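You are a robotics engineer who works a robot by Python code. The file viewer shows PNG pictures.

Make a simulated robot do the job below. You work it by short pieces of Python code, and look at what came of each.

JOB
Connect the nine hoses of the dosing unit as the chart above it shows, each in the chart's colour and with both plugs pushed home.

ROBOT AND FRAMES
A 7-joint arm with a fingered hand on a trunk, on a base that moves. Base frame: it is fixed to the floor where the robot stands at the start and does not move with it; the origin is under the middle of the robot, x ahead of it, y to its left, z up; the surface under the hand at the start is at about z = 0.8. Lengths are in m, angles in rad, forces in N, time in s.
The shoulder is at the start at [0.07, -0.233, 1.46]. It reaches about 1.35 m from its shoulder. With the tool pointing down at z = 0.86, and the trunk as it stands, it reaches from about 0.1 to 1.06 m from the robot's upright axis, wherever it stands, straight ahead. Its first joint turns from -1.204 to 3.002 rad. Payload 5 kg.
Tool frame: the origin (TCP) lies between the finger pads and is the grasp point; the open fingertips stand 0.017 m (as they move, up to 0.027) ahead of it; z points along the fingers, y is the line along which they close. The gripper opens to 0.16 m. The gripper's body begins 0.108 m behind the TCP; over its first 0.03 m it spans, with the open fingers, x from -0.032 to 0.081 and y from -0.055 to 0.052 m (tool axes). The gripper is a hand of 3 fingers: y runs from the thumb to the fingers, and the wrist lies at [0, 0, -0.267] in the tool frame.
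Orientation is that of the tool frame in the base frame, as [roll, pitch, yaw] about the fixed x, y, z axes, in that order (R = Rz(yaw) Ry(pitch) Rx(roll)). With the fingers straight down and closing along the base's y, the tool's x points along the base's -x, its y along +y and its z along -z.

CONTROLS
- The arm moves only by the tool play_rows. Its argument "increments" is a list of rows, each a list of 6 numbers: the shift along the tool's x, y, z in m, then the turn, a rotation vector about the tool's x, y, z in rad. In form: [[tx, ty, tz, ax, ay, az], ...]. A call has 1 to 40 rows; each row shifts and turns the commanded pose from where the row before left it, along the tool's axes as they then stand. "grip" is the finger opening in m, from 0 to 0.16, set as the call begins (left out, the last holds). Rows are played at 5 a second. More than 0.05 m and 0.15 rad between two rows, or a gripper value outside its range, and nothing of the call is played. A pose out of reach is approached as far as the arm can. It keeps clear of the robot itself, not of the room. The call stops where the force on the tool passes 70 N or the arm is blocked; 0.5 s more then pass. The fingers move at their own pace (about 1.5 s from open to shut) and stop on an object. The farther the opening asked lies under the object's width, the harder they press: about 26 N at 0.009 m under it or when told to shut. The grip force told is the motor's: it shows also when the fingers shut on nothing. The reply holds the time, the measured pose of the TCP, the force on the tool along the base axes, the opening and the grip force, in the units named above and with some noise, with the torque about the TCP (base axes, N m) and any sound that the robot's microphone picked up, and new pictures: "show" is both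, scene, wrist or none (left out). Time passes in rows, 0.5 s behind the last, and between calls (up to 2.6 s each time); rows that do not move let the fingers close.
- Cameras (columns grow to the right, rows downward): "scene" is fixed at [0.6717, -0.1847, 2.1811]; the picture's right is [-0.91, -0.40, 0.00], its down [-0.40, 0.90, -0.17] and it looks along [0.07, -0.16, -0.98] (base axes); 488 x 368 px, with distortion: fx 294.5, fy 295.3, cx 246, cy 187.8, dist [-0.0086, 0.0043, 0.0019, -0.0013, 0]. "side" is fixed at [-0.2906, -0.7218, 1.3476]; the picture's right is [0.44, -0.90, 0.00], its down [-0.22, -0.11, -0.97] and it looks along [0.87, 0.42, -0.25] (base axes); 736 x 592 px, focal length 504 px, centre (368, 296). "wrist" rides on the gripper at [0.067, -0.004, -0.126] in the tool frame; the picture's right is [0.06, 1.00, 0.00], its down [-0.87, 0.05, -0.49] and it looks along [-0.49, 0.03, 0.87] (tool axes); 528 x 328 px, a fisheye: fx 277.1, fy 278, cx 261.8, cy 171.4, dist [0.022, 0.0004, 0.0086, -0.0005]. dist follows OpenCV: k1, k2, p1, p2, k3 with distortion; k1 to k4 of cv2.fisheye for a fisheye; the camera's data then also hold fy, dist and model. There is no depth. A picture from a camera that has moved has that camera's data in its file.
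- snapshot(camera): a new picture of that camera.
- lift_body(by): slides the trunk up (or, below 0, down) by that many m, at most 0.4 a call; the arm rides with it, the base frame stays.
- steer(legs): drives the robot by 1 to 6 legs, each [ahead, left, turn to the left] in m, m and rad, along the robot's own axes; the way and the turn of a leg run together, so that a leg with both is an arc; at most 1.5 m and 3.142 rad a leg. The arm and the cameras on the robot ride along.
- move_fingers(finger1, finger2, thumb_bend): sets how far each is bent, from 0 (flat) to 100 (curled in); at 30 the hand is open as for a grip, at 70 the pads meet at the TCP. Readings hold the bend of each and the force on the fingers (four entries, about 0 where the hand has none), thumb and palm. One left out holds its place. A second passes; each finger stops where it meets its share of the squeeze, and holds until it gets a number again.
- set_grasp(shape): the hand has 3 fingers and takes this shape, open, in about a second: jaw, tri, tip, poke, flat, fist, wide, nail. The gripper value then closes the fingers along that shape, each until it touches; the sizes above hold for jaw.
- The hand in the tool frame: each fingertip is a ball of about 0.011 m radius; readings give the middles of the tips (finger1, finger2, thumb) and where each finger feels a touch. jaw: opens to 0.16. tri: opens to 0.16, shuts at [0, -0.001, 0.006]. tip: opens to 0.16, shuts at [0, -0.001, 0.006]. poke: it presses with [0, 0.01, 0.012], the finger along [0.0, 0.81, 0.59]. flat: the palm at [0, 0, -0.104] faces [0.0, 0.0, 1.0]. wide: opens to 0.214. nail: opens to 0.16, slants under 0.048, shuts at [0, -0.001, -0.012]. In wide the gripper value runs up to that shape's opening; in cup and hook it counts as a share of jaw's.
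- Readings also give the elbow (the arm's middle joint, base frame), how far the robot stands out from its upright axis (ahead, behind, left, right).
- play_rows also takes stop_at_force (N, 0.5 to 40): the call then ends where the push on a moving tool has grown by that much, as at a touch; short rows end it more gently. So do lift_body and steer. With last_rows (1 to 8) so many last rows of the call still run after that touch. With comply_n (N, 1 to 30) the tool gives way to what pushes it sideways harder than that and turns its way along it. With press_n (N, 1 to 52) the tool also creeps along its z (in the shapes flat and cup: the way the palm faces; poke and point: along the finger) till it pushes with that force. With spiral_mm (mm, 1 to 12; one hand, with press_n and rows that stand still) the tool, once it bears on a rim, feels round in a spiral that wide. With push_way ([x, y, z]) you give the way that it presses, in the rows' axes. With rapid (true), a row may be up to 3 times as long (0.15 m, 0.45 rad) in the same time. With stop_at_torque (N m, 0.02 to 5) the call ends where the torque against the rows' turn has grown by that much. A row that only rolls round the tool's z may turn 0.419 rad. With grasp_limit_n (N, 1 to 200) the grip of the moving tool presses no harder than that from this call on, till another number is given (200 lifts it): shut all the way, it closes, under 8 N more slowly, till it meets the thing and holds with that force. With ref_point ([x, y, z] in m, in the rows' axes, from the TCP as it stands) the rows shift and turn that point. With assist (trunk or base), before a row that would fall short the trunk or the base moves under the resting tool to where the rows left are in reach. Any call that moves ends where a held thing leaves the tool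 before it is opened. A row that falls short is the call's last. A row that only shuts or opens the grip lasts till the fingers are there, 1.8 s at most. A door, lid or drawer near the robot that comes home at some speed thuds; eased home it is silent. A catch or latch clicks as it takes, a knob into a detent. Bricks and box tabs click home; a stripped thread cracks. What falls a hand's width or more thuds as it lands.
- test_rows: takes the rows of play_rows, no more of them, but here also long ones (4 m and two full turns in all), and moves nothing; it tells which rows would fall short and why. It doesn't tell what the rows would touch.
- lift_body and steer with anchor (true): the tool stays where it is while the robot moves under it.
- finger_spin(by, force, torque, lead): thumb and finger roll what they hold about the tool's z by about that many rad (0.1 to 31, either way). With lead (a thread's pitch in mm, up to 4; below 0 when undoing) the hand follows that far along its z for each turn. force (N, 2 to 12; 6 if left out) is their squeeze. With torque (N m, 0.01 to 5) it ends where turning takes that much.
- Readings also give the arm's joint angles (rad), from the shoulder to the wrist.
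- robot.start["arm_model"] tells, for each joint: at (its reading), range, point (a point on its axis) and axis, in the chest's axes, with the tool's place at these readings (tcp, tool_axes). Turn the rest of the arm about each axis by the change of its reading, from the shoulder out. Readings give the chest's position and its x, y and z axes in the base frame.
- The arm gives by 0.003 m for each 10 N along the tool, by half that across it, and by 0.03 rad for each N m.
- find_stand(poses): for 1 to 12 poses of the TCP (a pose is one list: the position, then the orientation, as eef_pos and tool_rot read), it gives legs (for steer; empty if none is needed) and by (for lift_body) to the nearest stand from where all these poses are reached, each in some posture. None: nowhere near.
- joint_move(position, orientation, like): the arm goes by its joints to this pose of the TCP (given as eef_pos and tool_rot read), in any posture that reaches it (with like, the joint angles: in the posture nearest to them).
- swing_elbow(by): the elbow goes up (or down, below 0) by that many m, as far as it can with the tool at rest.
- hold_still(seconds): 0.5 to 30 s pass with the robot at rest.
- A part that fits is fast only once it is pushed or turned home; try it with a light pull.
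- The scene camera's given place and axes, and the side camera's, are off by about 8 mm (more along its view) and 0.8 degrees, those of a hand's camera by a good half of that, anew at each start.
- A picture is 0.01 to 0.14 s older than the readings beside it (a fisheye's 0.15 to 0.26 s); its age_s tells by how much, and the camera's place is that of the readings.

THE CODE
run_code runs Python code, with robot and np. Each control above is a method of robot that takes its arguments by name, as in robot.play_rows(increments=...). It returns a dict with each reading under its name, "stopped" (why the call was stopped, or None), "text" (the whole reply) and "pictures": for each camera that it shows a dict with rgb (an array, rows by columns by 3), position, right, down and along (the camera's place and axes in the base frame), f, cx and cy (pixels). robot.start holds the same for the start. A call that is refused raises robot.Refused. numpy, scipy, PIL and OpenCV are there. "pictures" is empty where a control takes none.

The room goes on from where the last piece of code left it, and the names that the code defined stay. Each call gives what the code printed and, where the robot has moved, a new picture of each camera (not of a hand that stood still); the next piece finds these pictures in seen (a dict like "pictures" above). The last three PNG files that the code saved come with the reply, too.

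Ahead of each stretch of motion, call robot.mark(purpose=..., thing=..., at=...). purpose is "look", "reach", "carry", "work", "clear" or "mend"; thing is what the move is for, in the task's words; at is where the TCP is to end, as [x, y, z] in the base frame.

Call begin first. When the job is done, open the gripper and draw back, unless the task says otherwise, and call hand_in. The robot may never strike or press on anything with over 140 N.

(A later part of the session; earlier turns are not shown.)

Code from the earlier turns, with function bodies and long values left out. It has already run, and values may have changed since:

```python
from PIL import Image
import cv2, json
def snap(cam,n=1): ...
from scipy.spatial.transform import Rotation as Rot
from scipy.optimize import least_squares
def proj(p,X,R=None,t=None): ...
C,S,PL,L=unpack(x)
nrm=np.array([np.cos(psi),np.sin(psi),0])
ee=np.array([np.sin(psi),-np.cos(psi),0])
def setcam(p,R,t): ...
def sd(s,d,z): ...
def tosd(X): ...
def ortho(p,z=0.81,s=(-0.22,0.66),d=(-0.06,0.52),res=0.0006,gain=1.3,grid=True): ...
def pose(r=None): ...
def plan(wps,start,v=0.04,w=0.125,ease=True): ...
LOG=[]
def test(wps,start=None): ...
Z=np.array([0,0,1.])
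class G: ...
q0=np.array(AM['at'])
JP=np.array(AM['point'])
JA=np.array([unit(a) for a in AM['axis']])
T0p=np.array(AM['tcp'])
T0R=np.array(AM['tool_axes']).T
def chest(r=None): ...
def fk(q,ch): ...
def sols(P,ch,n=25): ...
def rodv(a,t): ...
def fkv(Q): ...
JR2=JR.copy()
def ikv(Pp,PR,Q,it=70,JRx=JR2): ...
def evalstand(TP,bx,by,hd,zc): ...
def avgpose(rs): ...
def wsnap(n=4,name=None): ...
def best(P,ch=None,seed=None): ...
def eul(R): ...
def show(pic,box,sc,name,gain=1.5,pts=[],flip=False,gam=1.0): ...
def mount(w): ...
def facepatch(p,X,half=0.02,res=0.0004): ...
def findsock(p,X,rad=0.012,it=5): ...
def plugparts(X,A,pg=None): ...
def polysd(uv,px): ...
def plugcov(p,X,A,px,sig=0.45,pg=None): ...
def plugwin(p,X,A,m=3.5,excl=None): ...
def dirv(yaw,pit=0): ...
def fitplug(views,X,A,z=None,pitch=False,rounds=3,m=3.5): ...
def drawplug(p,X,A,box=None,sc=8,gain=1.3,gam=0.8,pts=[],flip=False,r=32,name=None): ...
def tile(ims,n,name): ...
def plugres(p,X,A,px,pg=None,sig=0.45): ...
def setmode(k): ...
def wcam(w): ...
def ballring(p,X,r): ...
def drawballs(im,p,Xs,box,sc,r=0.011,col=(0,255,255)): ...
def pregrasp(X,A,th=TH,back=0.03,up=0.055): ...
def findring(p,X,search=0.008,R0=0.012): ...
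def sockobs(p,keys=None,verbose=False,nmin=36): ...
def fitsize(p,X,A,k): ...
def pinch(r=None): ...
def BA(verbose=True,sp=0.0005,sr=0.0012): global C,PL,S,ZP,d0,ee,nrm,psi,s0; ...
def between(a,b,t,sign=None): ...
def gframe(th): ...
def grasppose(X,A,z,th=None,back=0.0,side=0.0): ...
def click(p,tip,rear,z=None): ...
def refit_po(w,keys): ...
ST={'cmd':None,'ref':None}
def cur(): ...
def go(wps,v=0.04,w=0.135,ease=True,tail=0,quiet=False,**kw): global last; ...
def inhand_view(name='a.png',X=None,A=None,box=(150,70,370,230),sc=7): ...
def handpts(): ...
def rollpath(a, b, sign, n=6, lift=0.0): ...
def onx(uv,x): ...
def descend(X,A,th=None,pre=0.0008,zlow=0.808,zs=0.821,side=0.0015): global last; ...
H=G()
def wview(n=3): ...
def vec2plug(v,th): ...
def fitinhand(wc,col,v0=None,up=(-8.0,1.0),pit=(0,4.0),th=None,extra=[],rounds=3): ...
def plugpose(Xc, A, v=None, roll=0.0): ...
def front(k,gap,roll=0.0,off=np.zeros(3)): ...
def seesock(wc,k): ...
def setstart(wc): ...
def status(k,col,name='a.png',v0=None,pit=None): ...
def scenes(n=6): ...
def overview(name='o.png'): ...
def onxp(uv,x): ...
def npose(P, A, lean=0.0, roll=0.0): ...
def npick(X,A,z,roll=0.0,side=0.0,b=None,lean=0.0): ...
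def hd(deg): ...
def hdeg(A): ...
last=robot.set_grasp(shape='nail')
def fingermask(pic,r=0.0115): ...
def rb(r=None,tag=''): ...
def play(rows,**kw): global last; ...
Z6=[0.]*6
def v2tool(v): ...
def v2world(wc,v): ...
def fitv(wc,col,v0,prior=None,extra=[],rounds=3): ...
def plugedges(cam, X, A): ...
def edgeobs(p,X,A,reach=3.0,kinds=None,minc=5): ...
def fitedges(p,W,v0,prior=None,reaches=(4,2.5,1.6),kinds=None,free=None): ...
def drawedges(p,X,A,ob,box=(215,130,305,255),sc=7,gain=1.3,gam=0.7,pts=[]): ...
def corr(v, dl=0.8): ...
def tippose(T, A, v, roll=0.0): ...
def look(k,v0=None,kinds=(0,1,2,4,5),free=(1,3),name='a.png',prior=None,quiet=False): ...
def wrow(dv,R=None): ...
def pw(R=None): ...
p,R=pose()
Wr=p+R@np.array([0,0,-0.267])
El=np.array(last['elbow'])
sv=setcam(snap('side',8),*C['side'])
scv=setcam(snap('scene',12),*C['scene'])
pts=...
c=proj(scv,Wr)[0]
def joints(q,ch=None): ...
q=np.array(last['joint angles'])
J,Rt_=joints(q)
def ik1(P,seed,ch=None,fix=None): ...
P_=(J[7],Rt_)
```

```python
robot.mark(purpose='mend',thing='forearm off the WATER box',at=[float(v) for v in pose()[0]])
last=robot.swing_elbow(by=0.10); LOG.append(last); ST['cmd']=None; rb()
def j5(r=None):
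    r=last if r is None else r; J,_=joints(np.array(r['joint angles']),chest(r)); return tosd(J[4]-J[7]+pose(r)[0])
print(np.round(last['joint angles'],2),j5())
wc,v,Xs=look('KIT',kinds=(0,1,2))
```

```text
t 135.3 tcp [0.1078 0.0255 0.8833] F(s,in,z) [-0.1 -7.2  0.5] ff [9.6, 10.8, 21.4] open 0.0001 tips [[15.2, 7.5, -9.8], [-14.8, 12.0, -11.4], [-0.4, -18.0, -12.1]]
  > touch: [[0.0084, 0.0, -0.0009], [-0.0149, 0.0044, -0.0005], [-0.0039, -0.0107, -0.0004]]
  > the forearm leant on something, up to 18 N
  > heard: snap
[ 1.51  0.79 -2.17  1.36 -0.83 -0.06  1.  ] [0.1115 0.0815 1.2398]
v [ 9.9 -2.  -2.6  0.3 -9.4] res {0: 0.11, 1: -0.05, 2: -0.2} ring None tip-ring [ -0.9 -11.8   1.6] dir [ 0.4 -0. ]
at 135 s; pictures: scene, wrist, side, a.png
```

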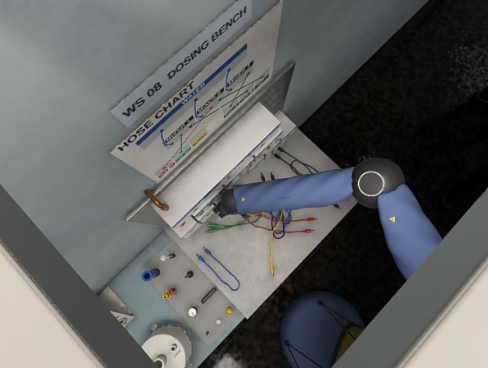

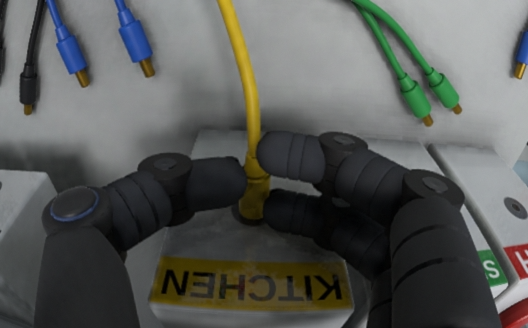

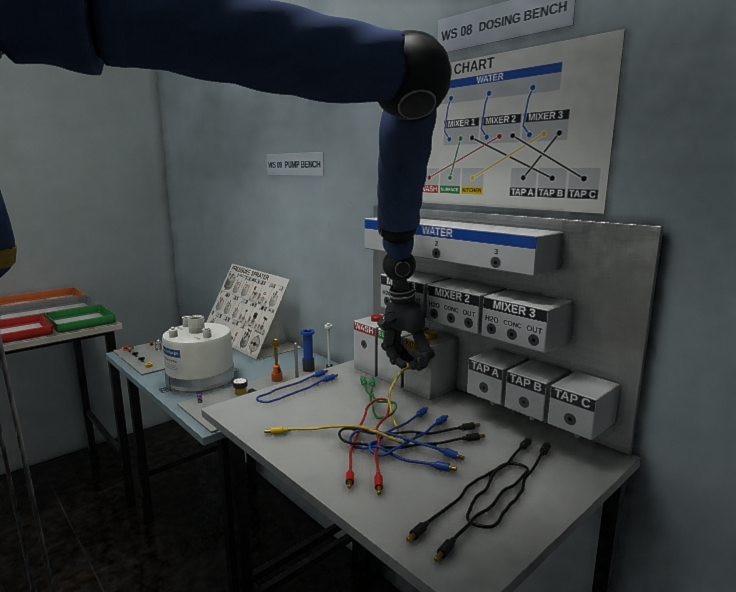

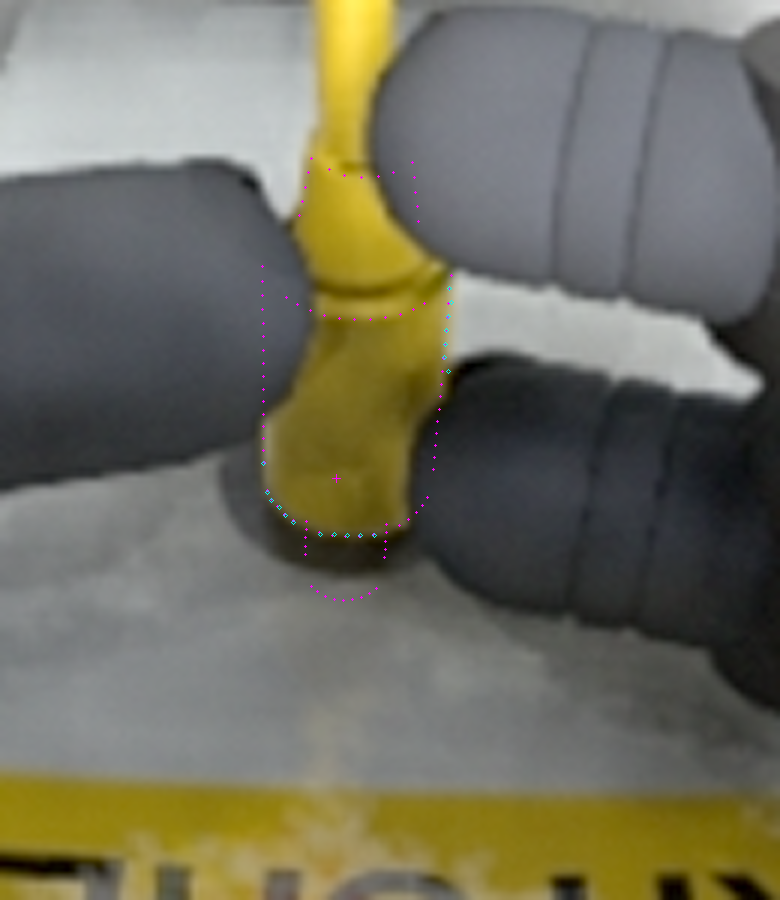

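```python
H.home=wc; DONE=['KIT']
def sidesr(n=16):
    return setcam(snap('side',n),*C['side'])
sv=sidesr(24); scv=setcam(snap('scene',16),*C['scene'])
c0=proj(sv,sd(0.18,0.23,0.805))[0]
def showL(pic,box,sc,name,gain=1.0,gam=1.0):
    x0,y0,x1,y1=[int(v) for v in box]; c=cv2.resize(pic['rgb'][y0:y1,x0:x1].astype(np.float32),None,fx=sc,fy=sc,interpolation=cv2.INTER_LANCZOS4)
    c=np.clip(255*(np.clip(c,0,255)/255)**gam*gain,0,255).astype(np.uint8); Image.fromarray(c).save(name); return c
showL(sv,(c0[0]-45,c0[1]-50,c0[0]+65,c0[1]+35),12,'a.png',1.5,0.85)
c1=proj(scv,sd(0.18,0.23,0.805))[0]; showL(scv,(c1[0]-45,c1[1]-45,c1[0]+50,c1[1]+45),12,'b.png',1.2,0.9);
```

```text
at 135 s; pictures: a.png, b.png
```

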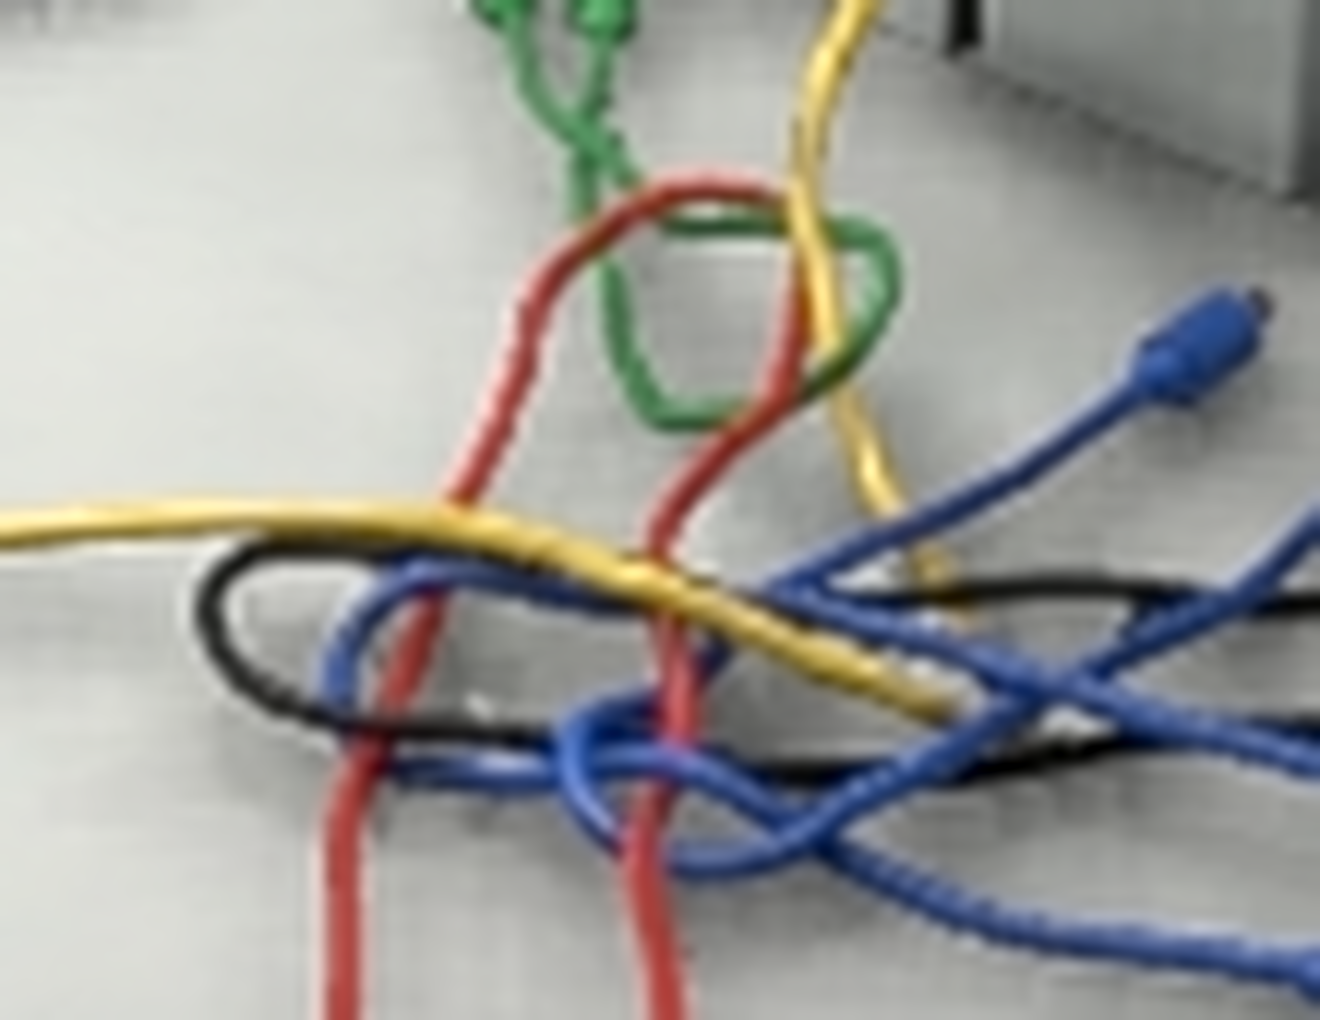

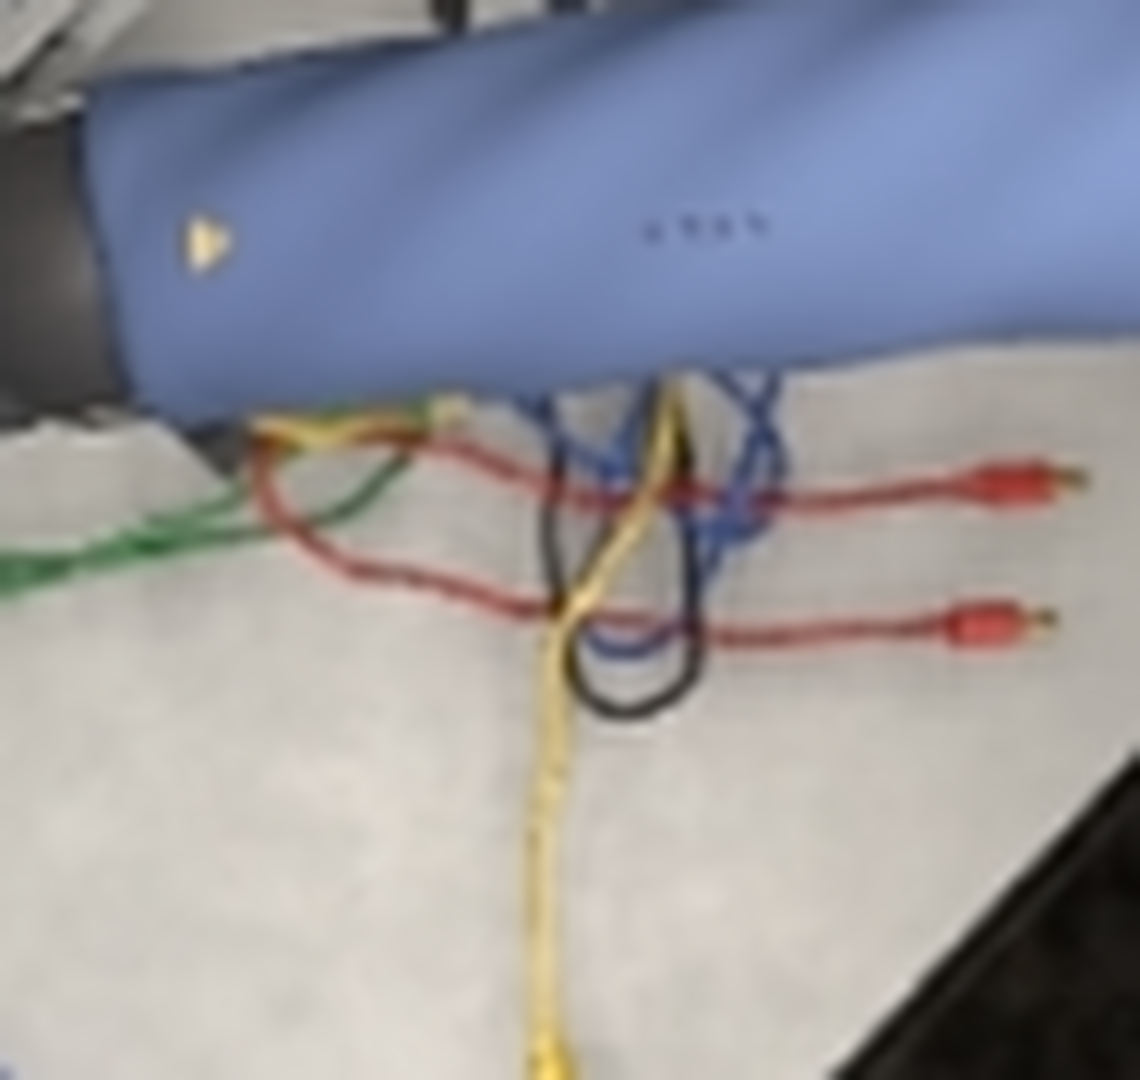

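```python
wc=H.home
show(wc,(300,0,528,150),5,'a.png',1.2,gam=0.8)
FP={}
for nm,col,tip,rear in [('G1','G',(429,124),(404,84)),('G2','G',(459,112),(434,74)),('B1a','B',(149,76),(134,25)),('B1b','B',(84,86),(65,38)),('Ka1','K',(27,113),(30,72))]:
    setmode(col); X0,A0=click(wc,tip,rear); r_=fitplug([wc],X0,A0,z=ZP)
    if r_: FP[nm]=r_[:2]; print(nm,tosd(r_[0]),round(hdeg(r_[1]),1),round(r_[2],2))
tile([drawplug(wc,*FP[k],r=30,sc=5) for k in ('G1','G2')],2,'b.png')
Image.fromarray(ortho(wc,z=0.806,s=(-0.2,0.35),d=(0.0,0.2),res=0.0005)).save('c.png')
```

```text
G1 [-0.0122  0.0404  0.8085] 46.5 0.32
G2 [-0.0355  0.0516  0.8085] 55.8 0.35
B1a [0.1928 0.0725 0.8085] 17.2 0.38
B1b [0.2485 0.0682 0.8085] 14.8 0.39
Ka1 [0.3057 0.0464 0.8085] -26.0 0.41
at 135 s; pictures: a.png, b.png, c.png
```

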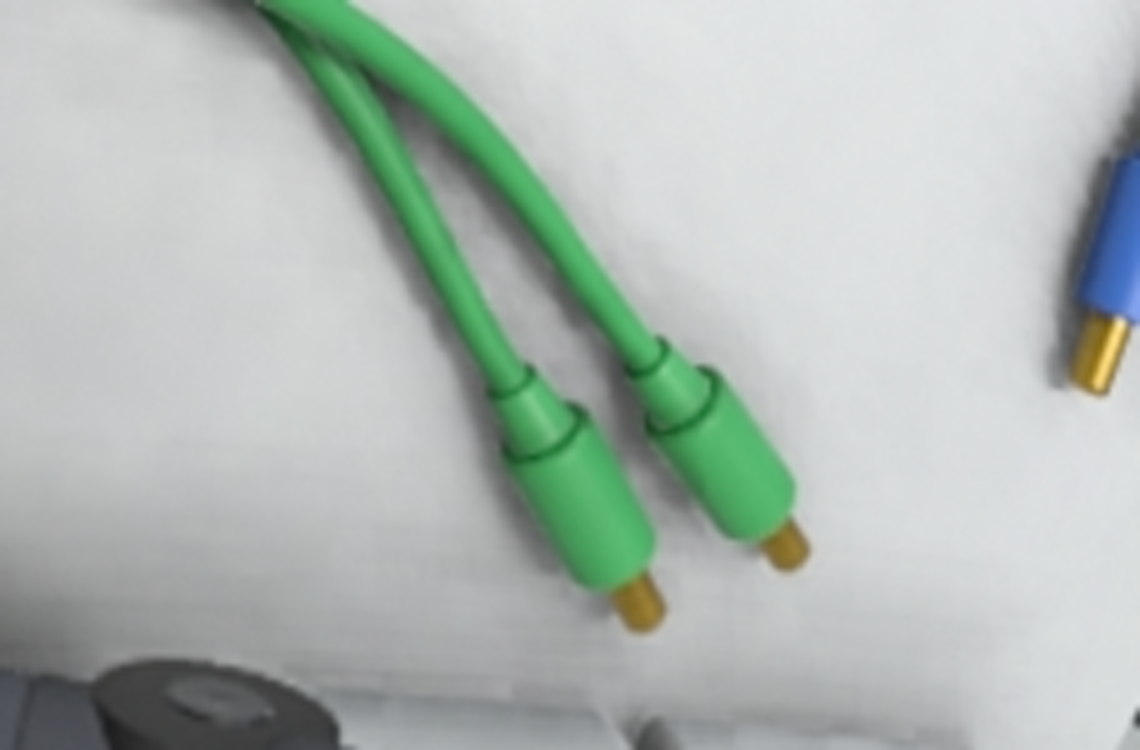

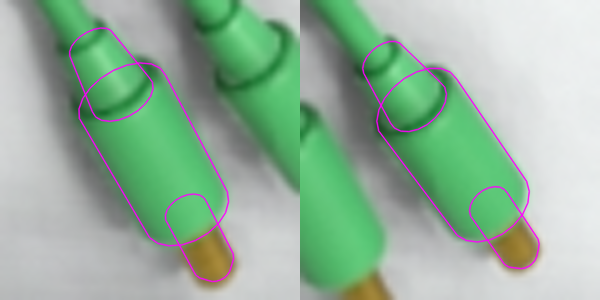

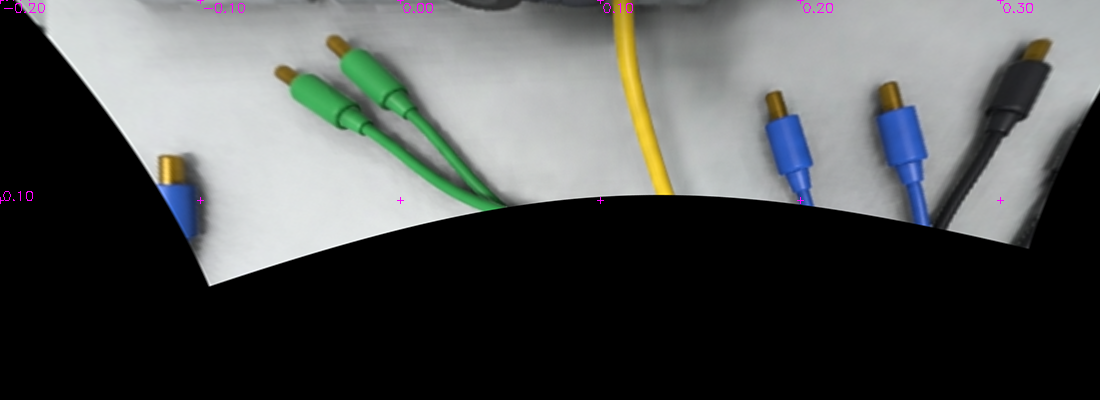

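```python
def handspheres(o):
    o=o*1000; L=[]
    def chain(pts,rs,nm,n=4):
        for (a,ra),(b,rb_) in zip(zip(pts,rs),zip(pts[1:],rs[1:])):
            for t in np.linspace(0,1,n): L.append((np.array(a)*(1-t)+np.array(b)*t,ra*(1-t)+rb_*t,nm))
    yf=11+o/2; yt=-12-o/2
    for x,nm in((15,'rearf'),(-15,'frontf')): chain([(x,yf,-12),(x,yf+26,-18),(x,yf+46,-54),(x,34,-103)],[10.5,12,14,14],nm,5)
    chain([(0,yt,-12),(0,yt-24.5,-16),(0,yt-44,-58),(0,-36,-112)],[11.5,12.5,16,18],'thumb',5)
    for c,r in[((0,20,-135),33),((0,-22,-135),33),((0,0,-150),35),((0,0,-185),33),((0,0,-215),32),((0,0,-240),35),((0,0,-267),45)]: L.append((np.array(c,float),r,'palm%d'%c[2]))
    L+=[(np.array([67,-4,-126.]),18,'cam'),(np.array([45,0,-135.]),13,'cam')]
    return np.array([l[0] for l in L])/1000,np.array([l[1] for l in L])/1000,[l[2] for l in L]
BOXES={'tanks':((-0.135,0.155),(0.80,0.965)),'taps':((0.265,0.555),(0.843,0.945)),'mixers':((-0.028,0.448),(1.005,1.09)),'water':((-0.09,0.41),(1.155,1.24))}
def sdz(P): P=np.atleast_2d(P); o=sd(0,0,0); return np.c_[(P-o)@ee,-(P-o)@nrm,P[:,2]]
def obstdist(Q,skip=()):
    out={}
    for k,((s0,s1),(z0,z1)) in BOXES.items():
        dd=np.c_[np.maximum(s0-Q[:,0],Q[:,0]-s1),Q[:,1]-0.001,np.maximum(z0-Q[:,2],Q[:,2]-z1)]; out[k]=np.linalg.norm(np.maximum(dd,0),axis=1)+np.minimum(dd.max(1),0)
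    out['back']=Q[:,1]+0.10
    for k in DONE:
        if k in skip: continue
        c=tosd(S[k]); rad=np.hypot(Q[:,0]-c[0],Q[:,2]-c[2])
        out[k]=np.minimum(np.hypot(np.maximum(rad-0.0075,0),np.maximum(Q[:,1]-0.027,0)),np.hypot(np.maximum(rad-0.004,0),np.maximum(Q[:,1]-0.042,0)))
    return out
def track(poses,q=None,ch=None):
    ch=chest() if ch is None else ch; q=np.array(last['joint angles']) if q is None else np.array(q); out=[]
    p0,R0,_,_=fk(np.array(last['joint angles']),ch); off=pose()[0]-p0
    for P in poses:
        for it in range(6):
            p,R,pts,ax=fk(q,ch); e=np.r_[P[0]-off-p,0.3*Rot.from_matrix(P[1]@R.T).as_rotvec()]; J=np.c_[np.cross(ax,p-pts),0.3*ax].T
            q=q+J.T@np.linalg.solve(J@J.T+1e-5*np.eye(6),e)
        out.append((q.copy(),fk(q,ch)[2]+off))
    return out
def check(wps,o=0.026,skip=(),start=None,q=None,v=0.012,verbose=True):
    st=cur() if start is None else start; ps=plan(wps,st,v,0.1,False); c,r,nm=handspheres(o); worst={}; tr_=track(ps,q); tab=(1,)
    for i,(P,(qq,J)) in enumerate(zip(ps,tr_)):
        W=np.vstack([P[0]+c@P[1].T]+[J[4]+(J[3]-J[4])*t for t in(0,0.15,0.3)]); rr=np.r_[r,0.068,0.068,0.068]; nn=nm+['j5']*3; Q=sdz(W)
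        for k,dv in obstdist(Q,skip).items():
            dv=dv-rr; j=dv.argmin()
            if k not in worst or dv[j]<worst[k][0]: worst[k]=(dv[j],nn[j],i)
        dv=Q[:,2]-0.8005-rr; j=dv.argmin()
        if dv[j]<tab[0]: tab=(dv[j],nn[j],i)
    worst['table']=tab; Qs=np.array([t[0] for t in tr_]); mg=np.minimum(Qs-JR2[:,0],JR2[:,1]-Qs).min(0)
    if verbose: print(len(ps),'steps;',{k:(round(w[0]*1000),w[1],w[2]) for k,w in worst.items() if w[0]<0.025},'q end',Qs[-1].round(2),'min margin j%d %.2f'%(mg.argmin()+1,mg.min()),'j5',tosd(tr_[-1][1][4]).round(3))
    return Qs[-1]
XG2,AG2=FP['G2']; XG1,AG1=FP['G1']
lam=np.radians(30)
def blade(Pc,h,z):
    # pose with the rear finger's lowest nail corner at Pc (height z), hand heading h
    R=npose([0,0,0],hd(h),lam)[1]; c=np.array([0.0215,0.0025,0.0005]); return (np.array([Pc[0],Pc[1],z])-R@c,R)
U2=-np.cross(Z,AG2)
c0_=XG2-AG2*(0.0124+0.022)+U2*0.0105; print(tosd(c0_))
p,R=pose(); up=(p-R[:,2]*0.022-nrm*0.006,R)
b0=blade(c0_,-36,0.832); b1=blade(c0_,-36,0.8022)
mid=npose(sd(0.075,0.072,0.915),hd(-12),0.27)
qq=check([up,mid,b0,b1],o=0.0,skip=('KIT',))
b2=blade(sd(-0.022,0.098,0),-22,0.8022); b3=blade(sd(-0.034,0.128,0),-8,0.8022)
check([b2,b3],o=0,start=b1,q=qq); test([up,mid,b0,b1,b2,b3]);
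```

```text
[-0.0011  0.0622  0.8085]
18 steps; {'tanks': (4, 'frontf', 0), 'mixers': (16, 'frontf', 0), 'water': (15, 'j5', 0), 'table': (5, 'rearf', 17)} q end [ 1.35  0.51 -2.12  1.3  -1.04 -0.53  1.87] min margin j5 0.39 j5 [-0.079  0.15   1.138]
7 steps; {'tanks': (21, 'frontf', 0), 'table': (5, 'rearf', 0)} q end [ 1.42  0.58 -2.27  1.57 -0.74 -0.65  1.48] min margin j3 0.30 j5 [-0.041  0.232  1.138]
every row is in reach
fingertips at the last pose, as now bent (base frame): [[0.765, -0.121, 0.814], [0.79, -0.13, 0.83], [0.763, -0.149, 0.823]]
at 135 s; pictures: scene, wrist, side
```

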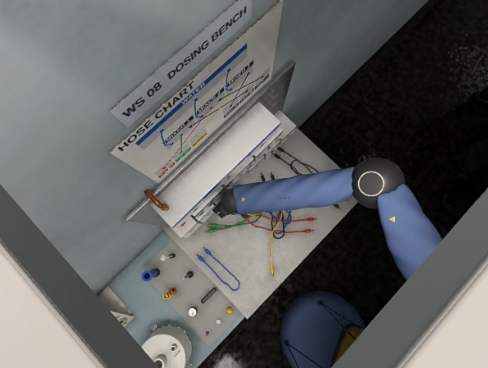

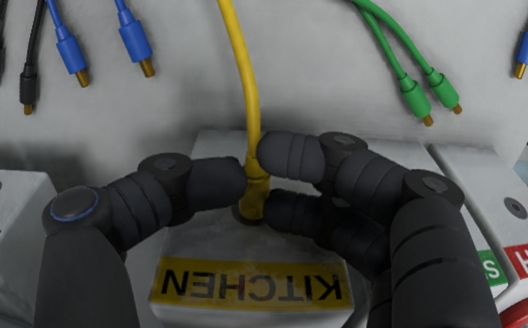

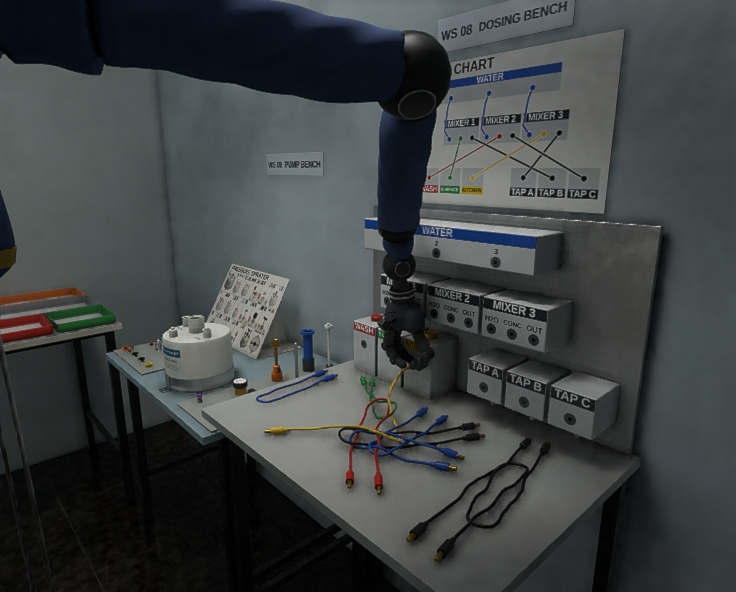

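```python
def release(thing,lift=0.024,o=0.024):
    p,R=pose(); up=(p-R[:,2]*lift-nrm*0.006,R)
    robot.mark(purpose='clear',thing=thing,at=[float(v) for v in up[0]])
    play([wrow(-nrm*0.0008),wrow(-nrm*0.0004),wrow(-R[:,2]*lift*0.3-nrm*0.001),wrow(-R[:,2]*lift*0.7-nrm*0.0038)],grip=o)
release('first plug of the yellow hose')
robot.mark(purpose='reach',thing='green plug that lies against its twin',at=[float(v) for v in b1[0]])
go([mid,b0],v=0.03,tail=3,grip=0.002)
wc=wview(); setmode('G')
for k in('G1','G2'):
    r_=fitplug([wc],*FP[k],z=ZP)
    if r_: print(k,tosd(r_[0]),hdeg(r_[1]),r_[2])
show(wc,(100,0,450,260),3.5,'a.png',1.2,gam=0.8,pts=[c0_*[1,1,0]+Z*0.802,XG1,XG2]);
```

```text
t 138.0 tcp [0.1081 0.032  0.9073] F(s,in,z) [ 0.8 -0.3  0.5] ff [0.0, 0.0, 0.0] open 0.0244 tips [[14.8, 23.2, -12.0], [-15.3, 23.6, -11.7], [0.5, -24.0, -12.6]]
 t 140.4 tcp [0.0123 0.0495 0.8432] F(s,in,z) [-0.3  0.1  0.3] ff [0.1, 0.0, 0.0] open 0.0002 tips [[14.8, 4.3, -13.1], [-14.3, 4.4, -13.7], [-0.4, -6.8, -14.4]]
G1 [-0.0118  0.0404  0.8085] 44.14122383182245 0.24254458720185
G2 [-0.0359  0.0519  0.8085] 55.92908889463385 0.2602853278978558
at 142 s; pictures: scene, wrist, side, a.png
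```

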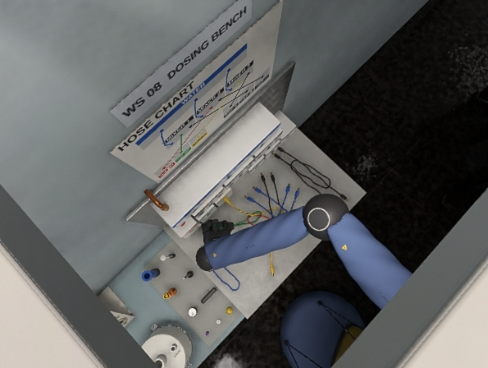

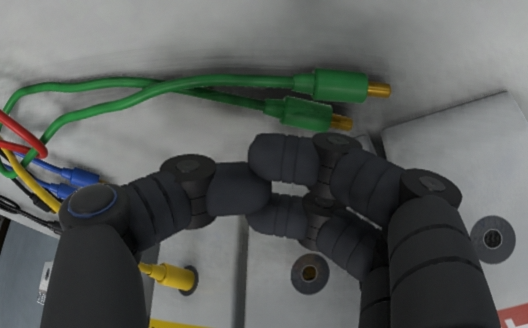

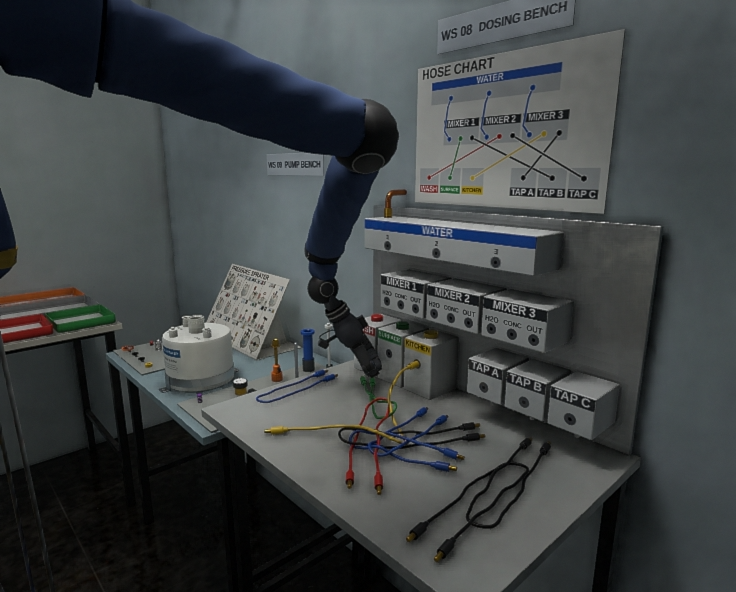

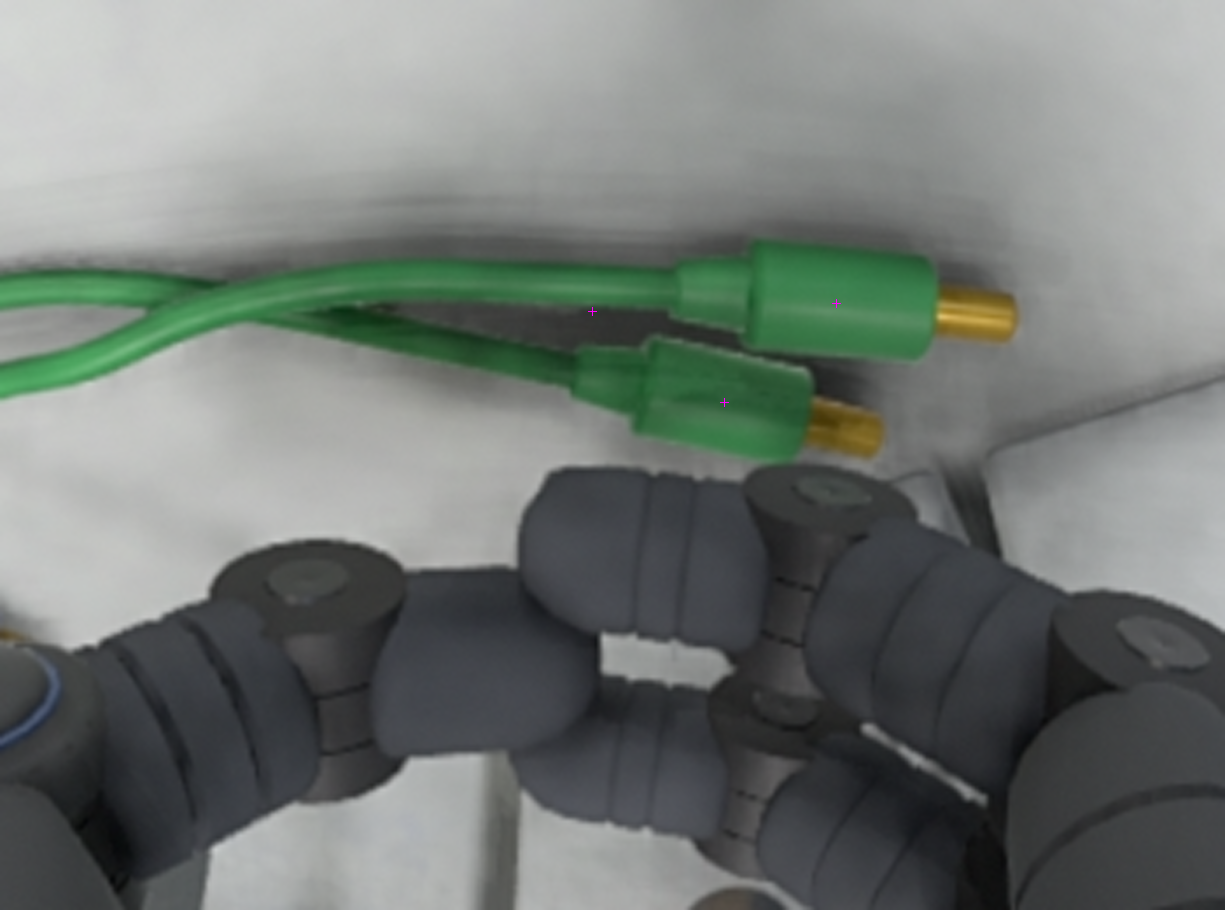

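```python
c0_=XG2-AG2*(0.0124+0.017)+U2*0.0105
b1=blade(c0_,-36,0.8018); b2=blade(sd(-0.025,0.096,0),-22,0.8018); b3=blade(sd(-0.037,0.128,0),-8,0.8018)
setstart(wc)
go([b1],v=0.005,ease=False,stop_at_force=4)
if not last['stopped']:
    robot.mark(purpose='work',thing='green plug drawn away from its twin',at=[float(v) for v in b3[0]])
    go([b2,b3],v=0.012,tail=2)
wc=wview(); show(wc,(0,0,528,328),2.5,'a.png',1.2,gam=0.8);
```

```text
t 145.8 tcp [0.0075 0.0462 0.8186] F(s,in,z) [-0.4 -0.7  1.3] ff [0.0, 0.1, 0.0] open 0.0002 tips [[14.4, 2.2, -13.5], [-14.3, 4.4, -13.7], [-0.4, -6.8, -14.4]]
  > stopped in row 7: the force on the tool changed by as much as was asked; the commanded pose now lies on the row's line, as far along as the tool got
at 147 s; pictures: scene, wrist, side, a.png
```

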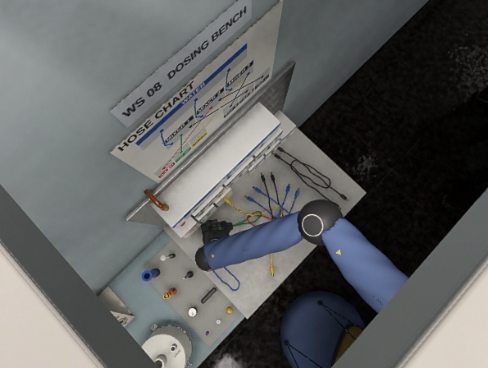

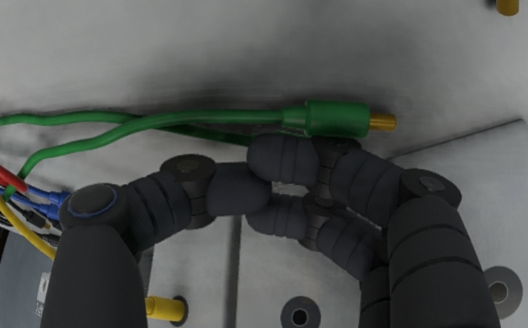

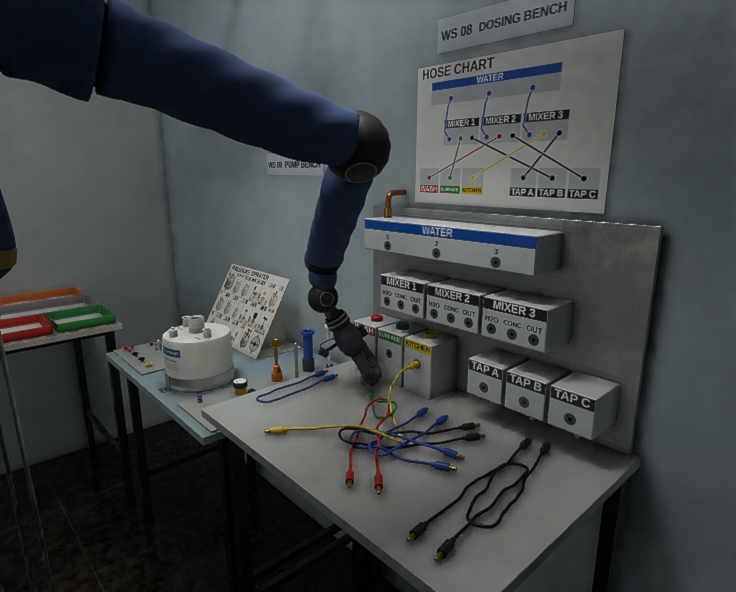

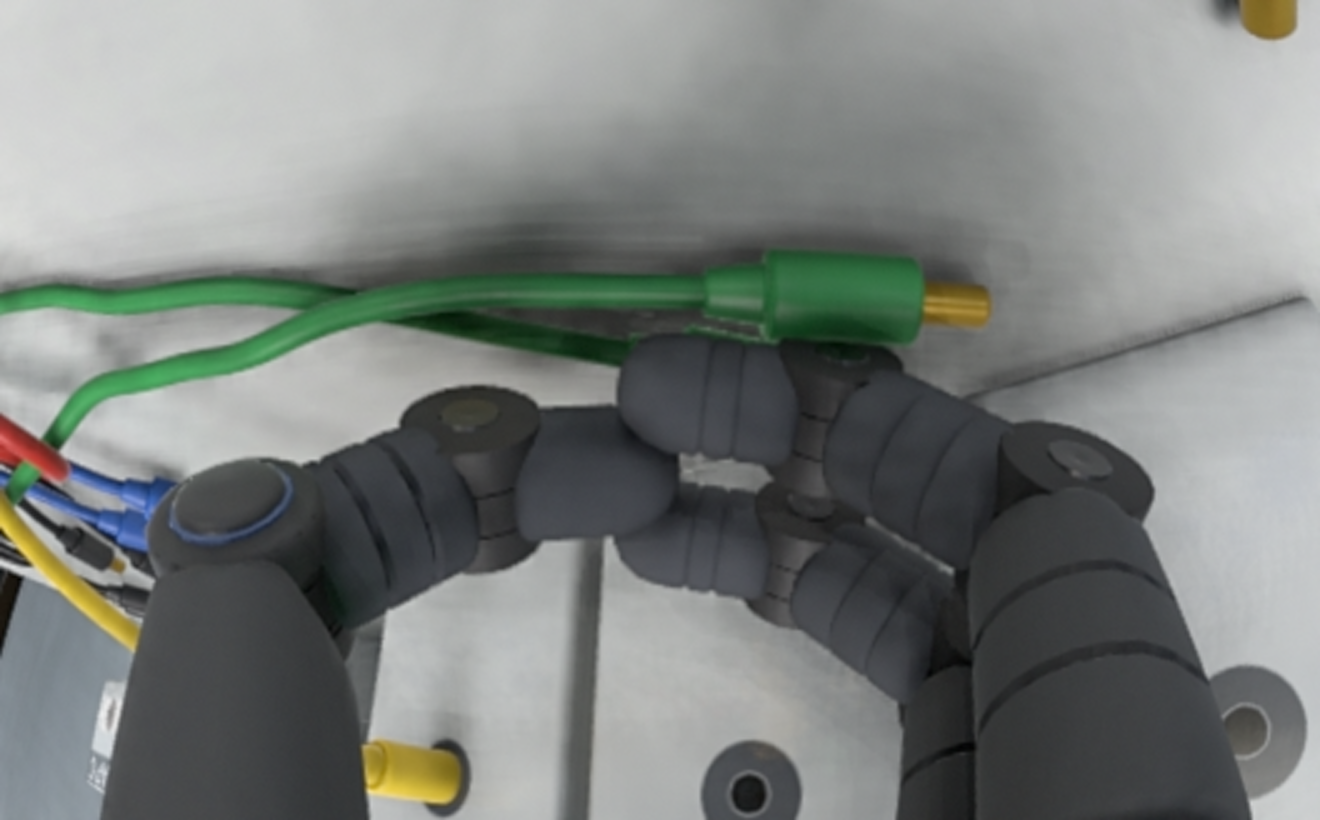

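```python
robot.mark(purpose='work',thing='green plug drawn away from its twin',at=[float(v) for v in b3[0]])
setstart(wc)
b15=blade(c0_-hd(-36)*0.009,-34,0.8035); b16=blade(c0_-hd(-36)*0.018,-31,0.8025)
b2=blade(sd(-0.025,0.096,0),-22,0.8025); b3=blade(sd(-0.037,0.128,0),-8,0.8025)
go([b15,b16,b2,b3],v=0.009,tail=2)
wc=wview(); show(wc,(0,0,528,328),2.5,'a.png',1.2,gam=0.8);
```

```text
t 150.4 tcp [-0.0316  0.1115  0.8128] F(s,in,z) [-0.4  0.5 -0.6] ff [0.0, 0.0, 0.0] open 0.0002 tips [[14.4, 4.5, -13.4], [-14.3, 4.4, -13.7], [-0.4, -6.8, -14.4]]
at 152 s; pictures: scene, wrist, side, a.png
```

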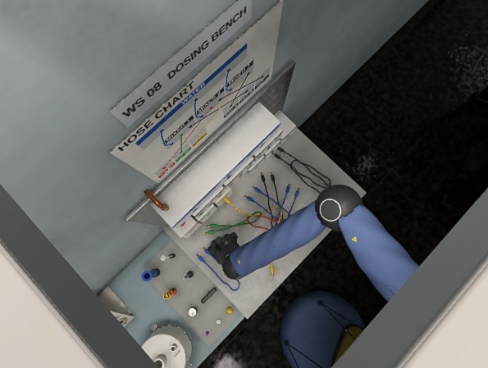

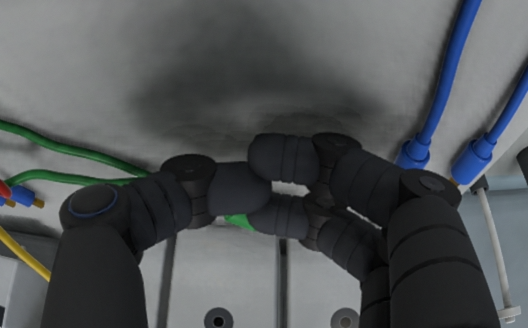

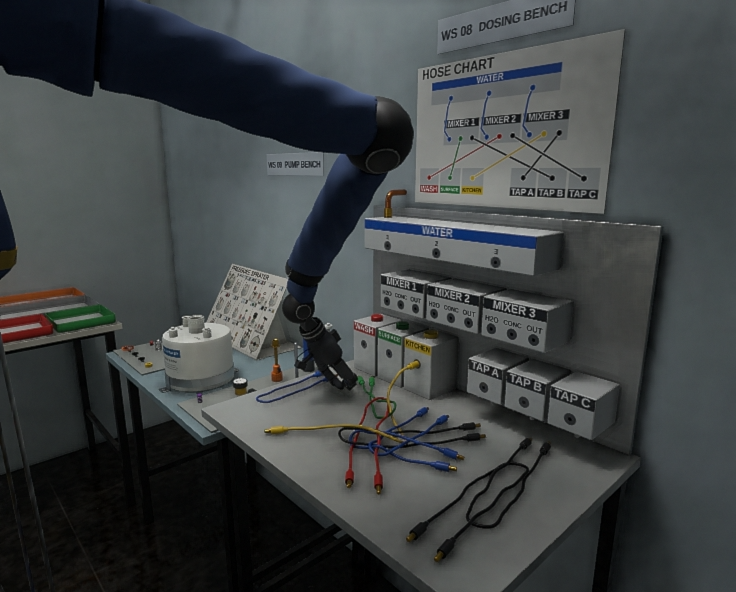

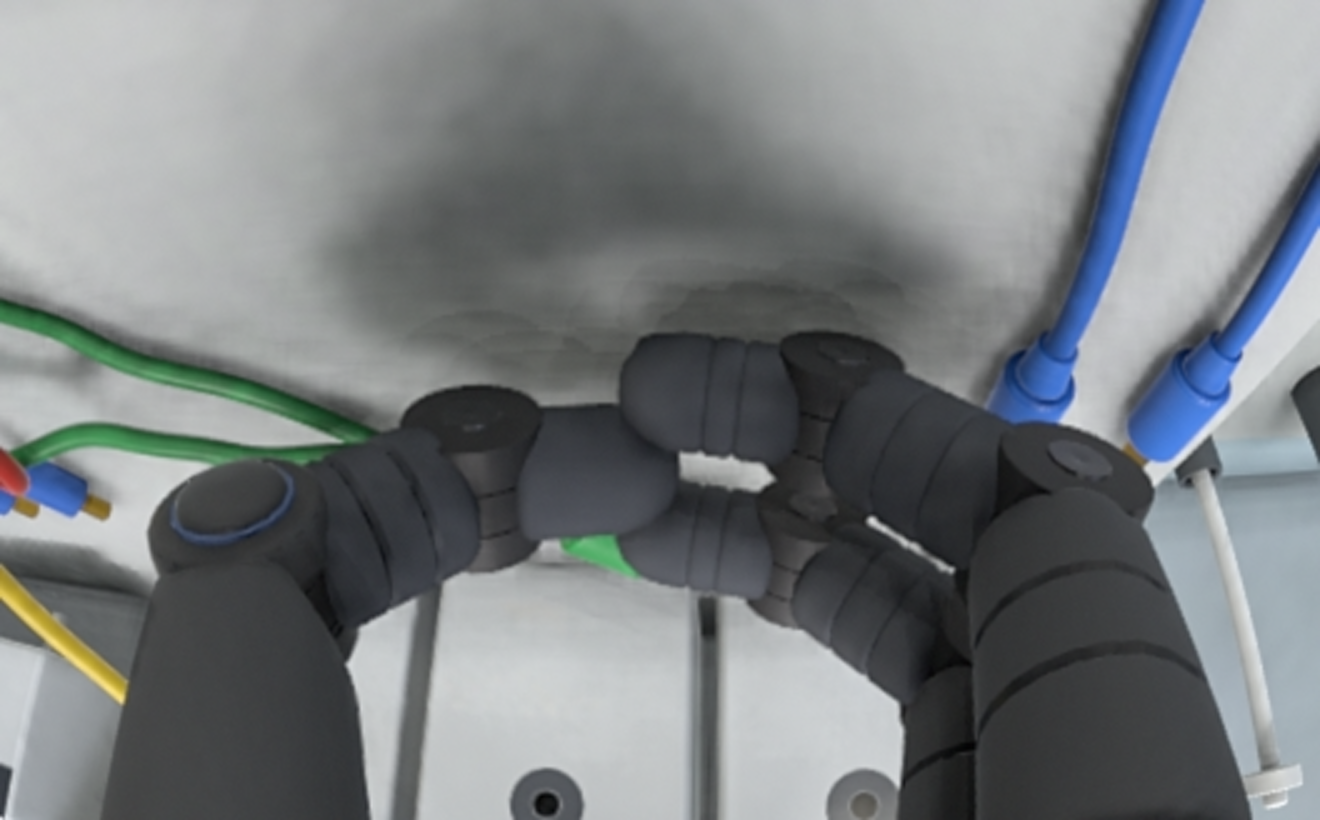

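```python
sv=sidesr(16); scv=setcam(snap('scene',16),*C['scene'])
a=ortho(scv,z=0.807,s=(-0.2,0.2),d=(-0.02,0.25),res=0.0004); b=ortho(sv,z=0.807,s=(-0.2,0.2),d=(-0.02,0.25),res=0.0004)
Image.fromarray(np.vstack([a,b])).save('a.png')
c0=proj(sv,sd(0.0,0.08,0.81))[0]; showL(sv,(c0[0]-40,c0[1]-25,c0[0]+40,c0[1]+35),14,'b.png',1.5,0.85);
```

```text
at 166 s; pictures: a.png, b.png
```

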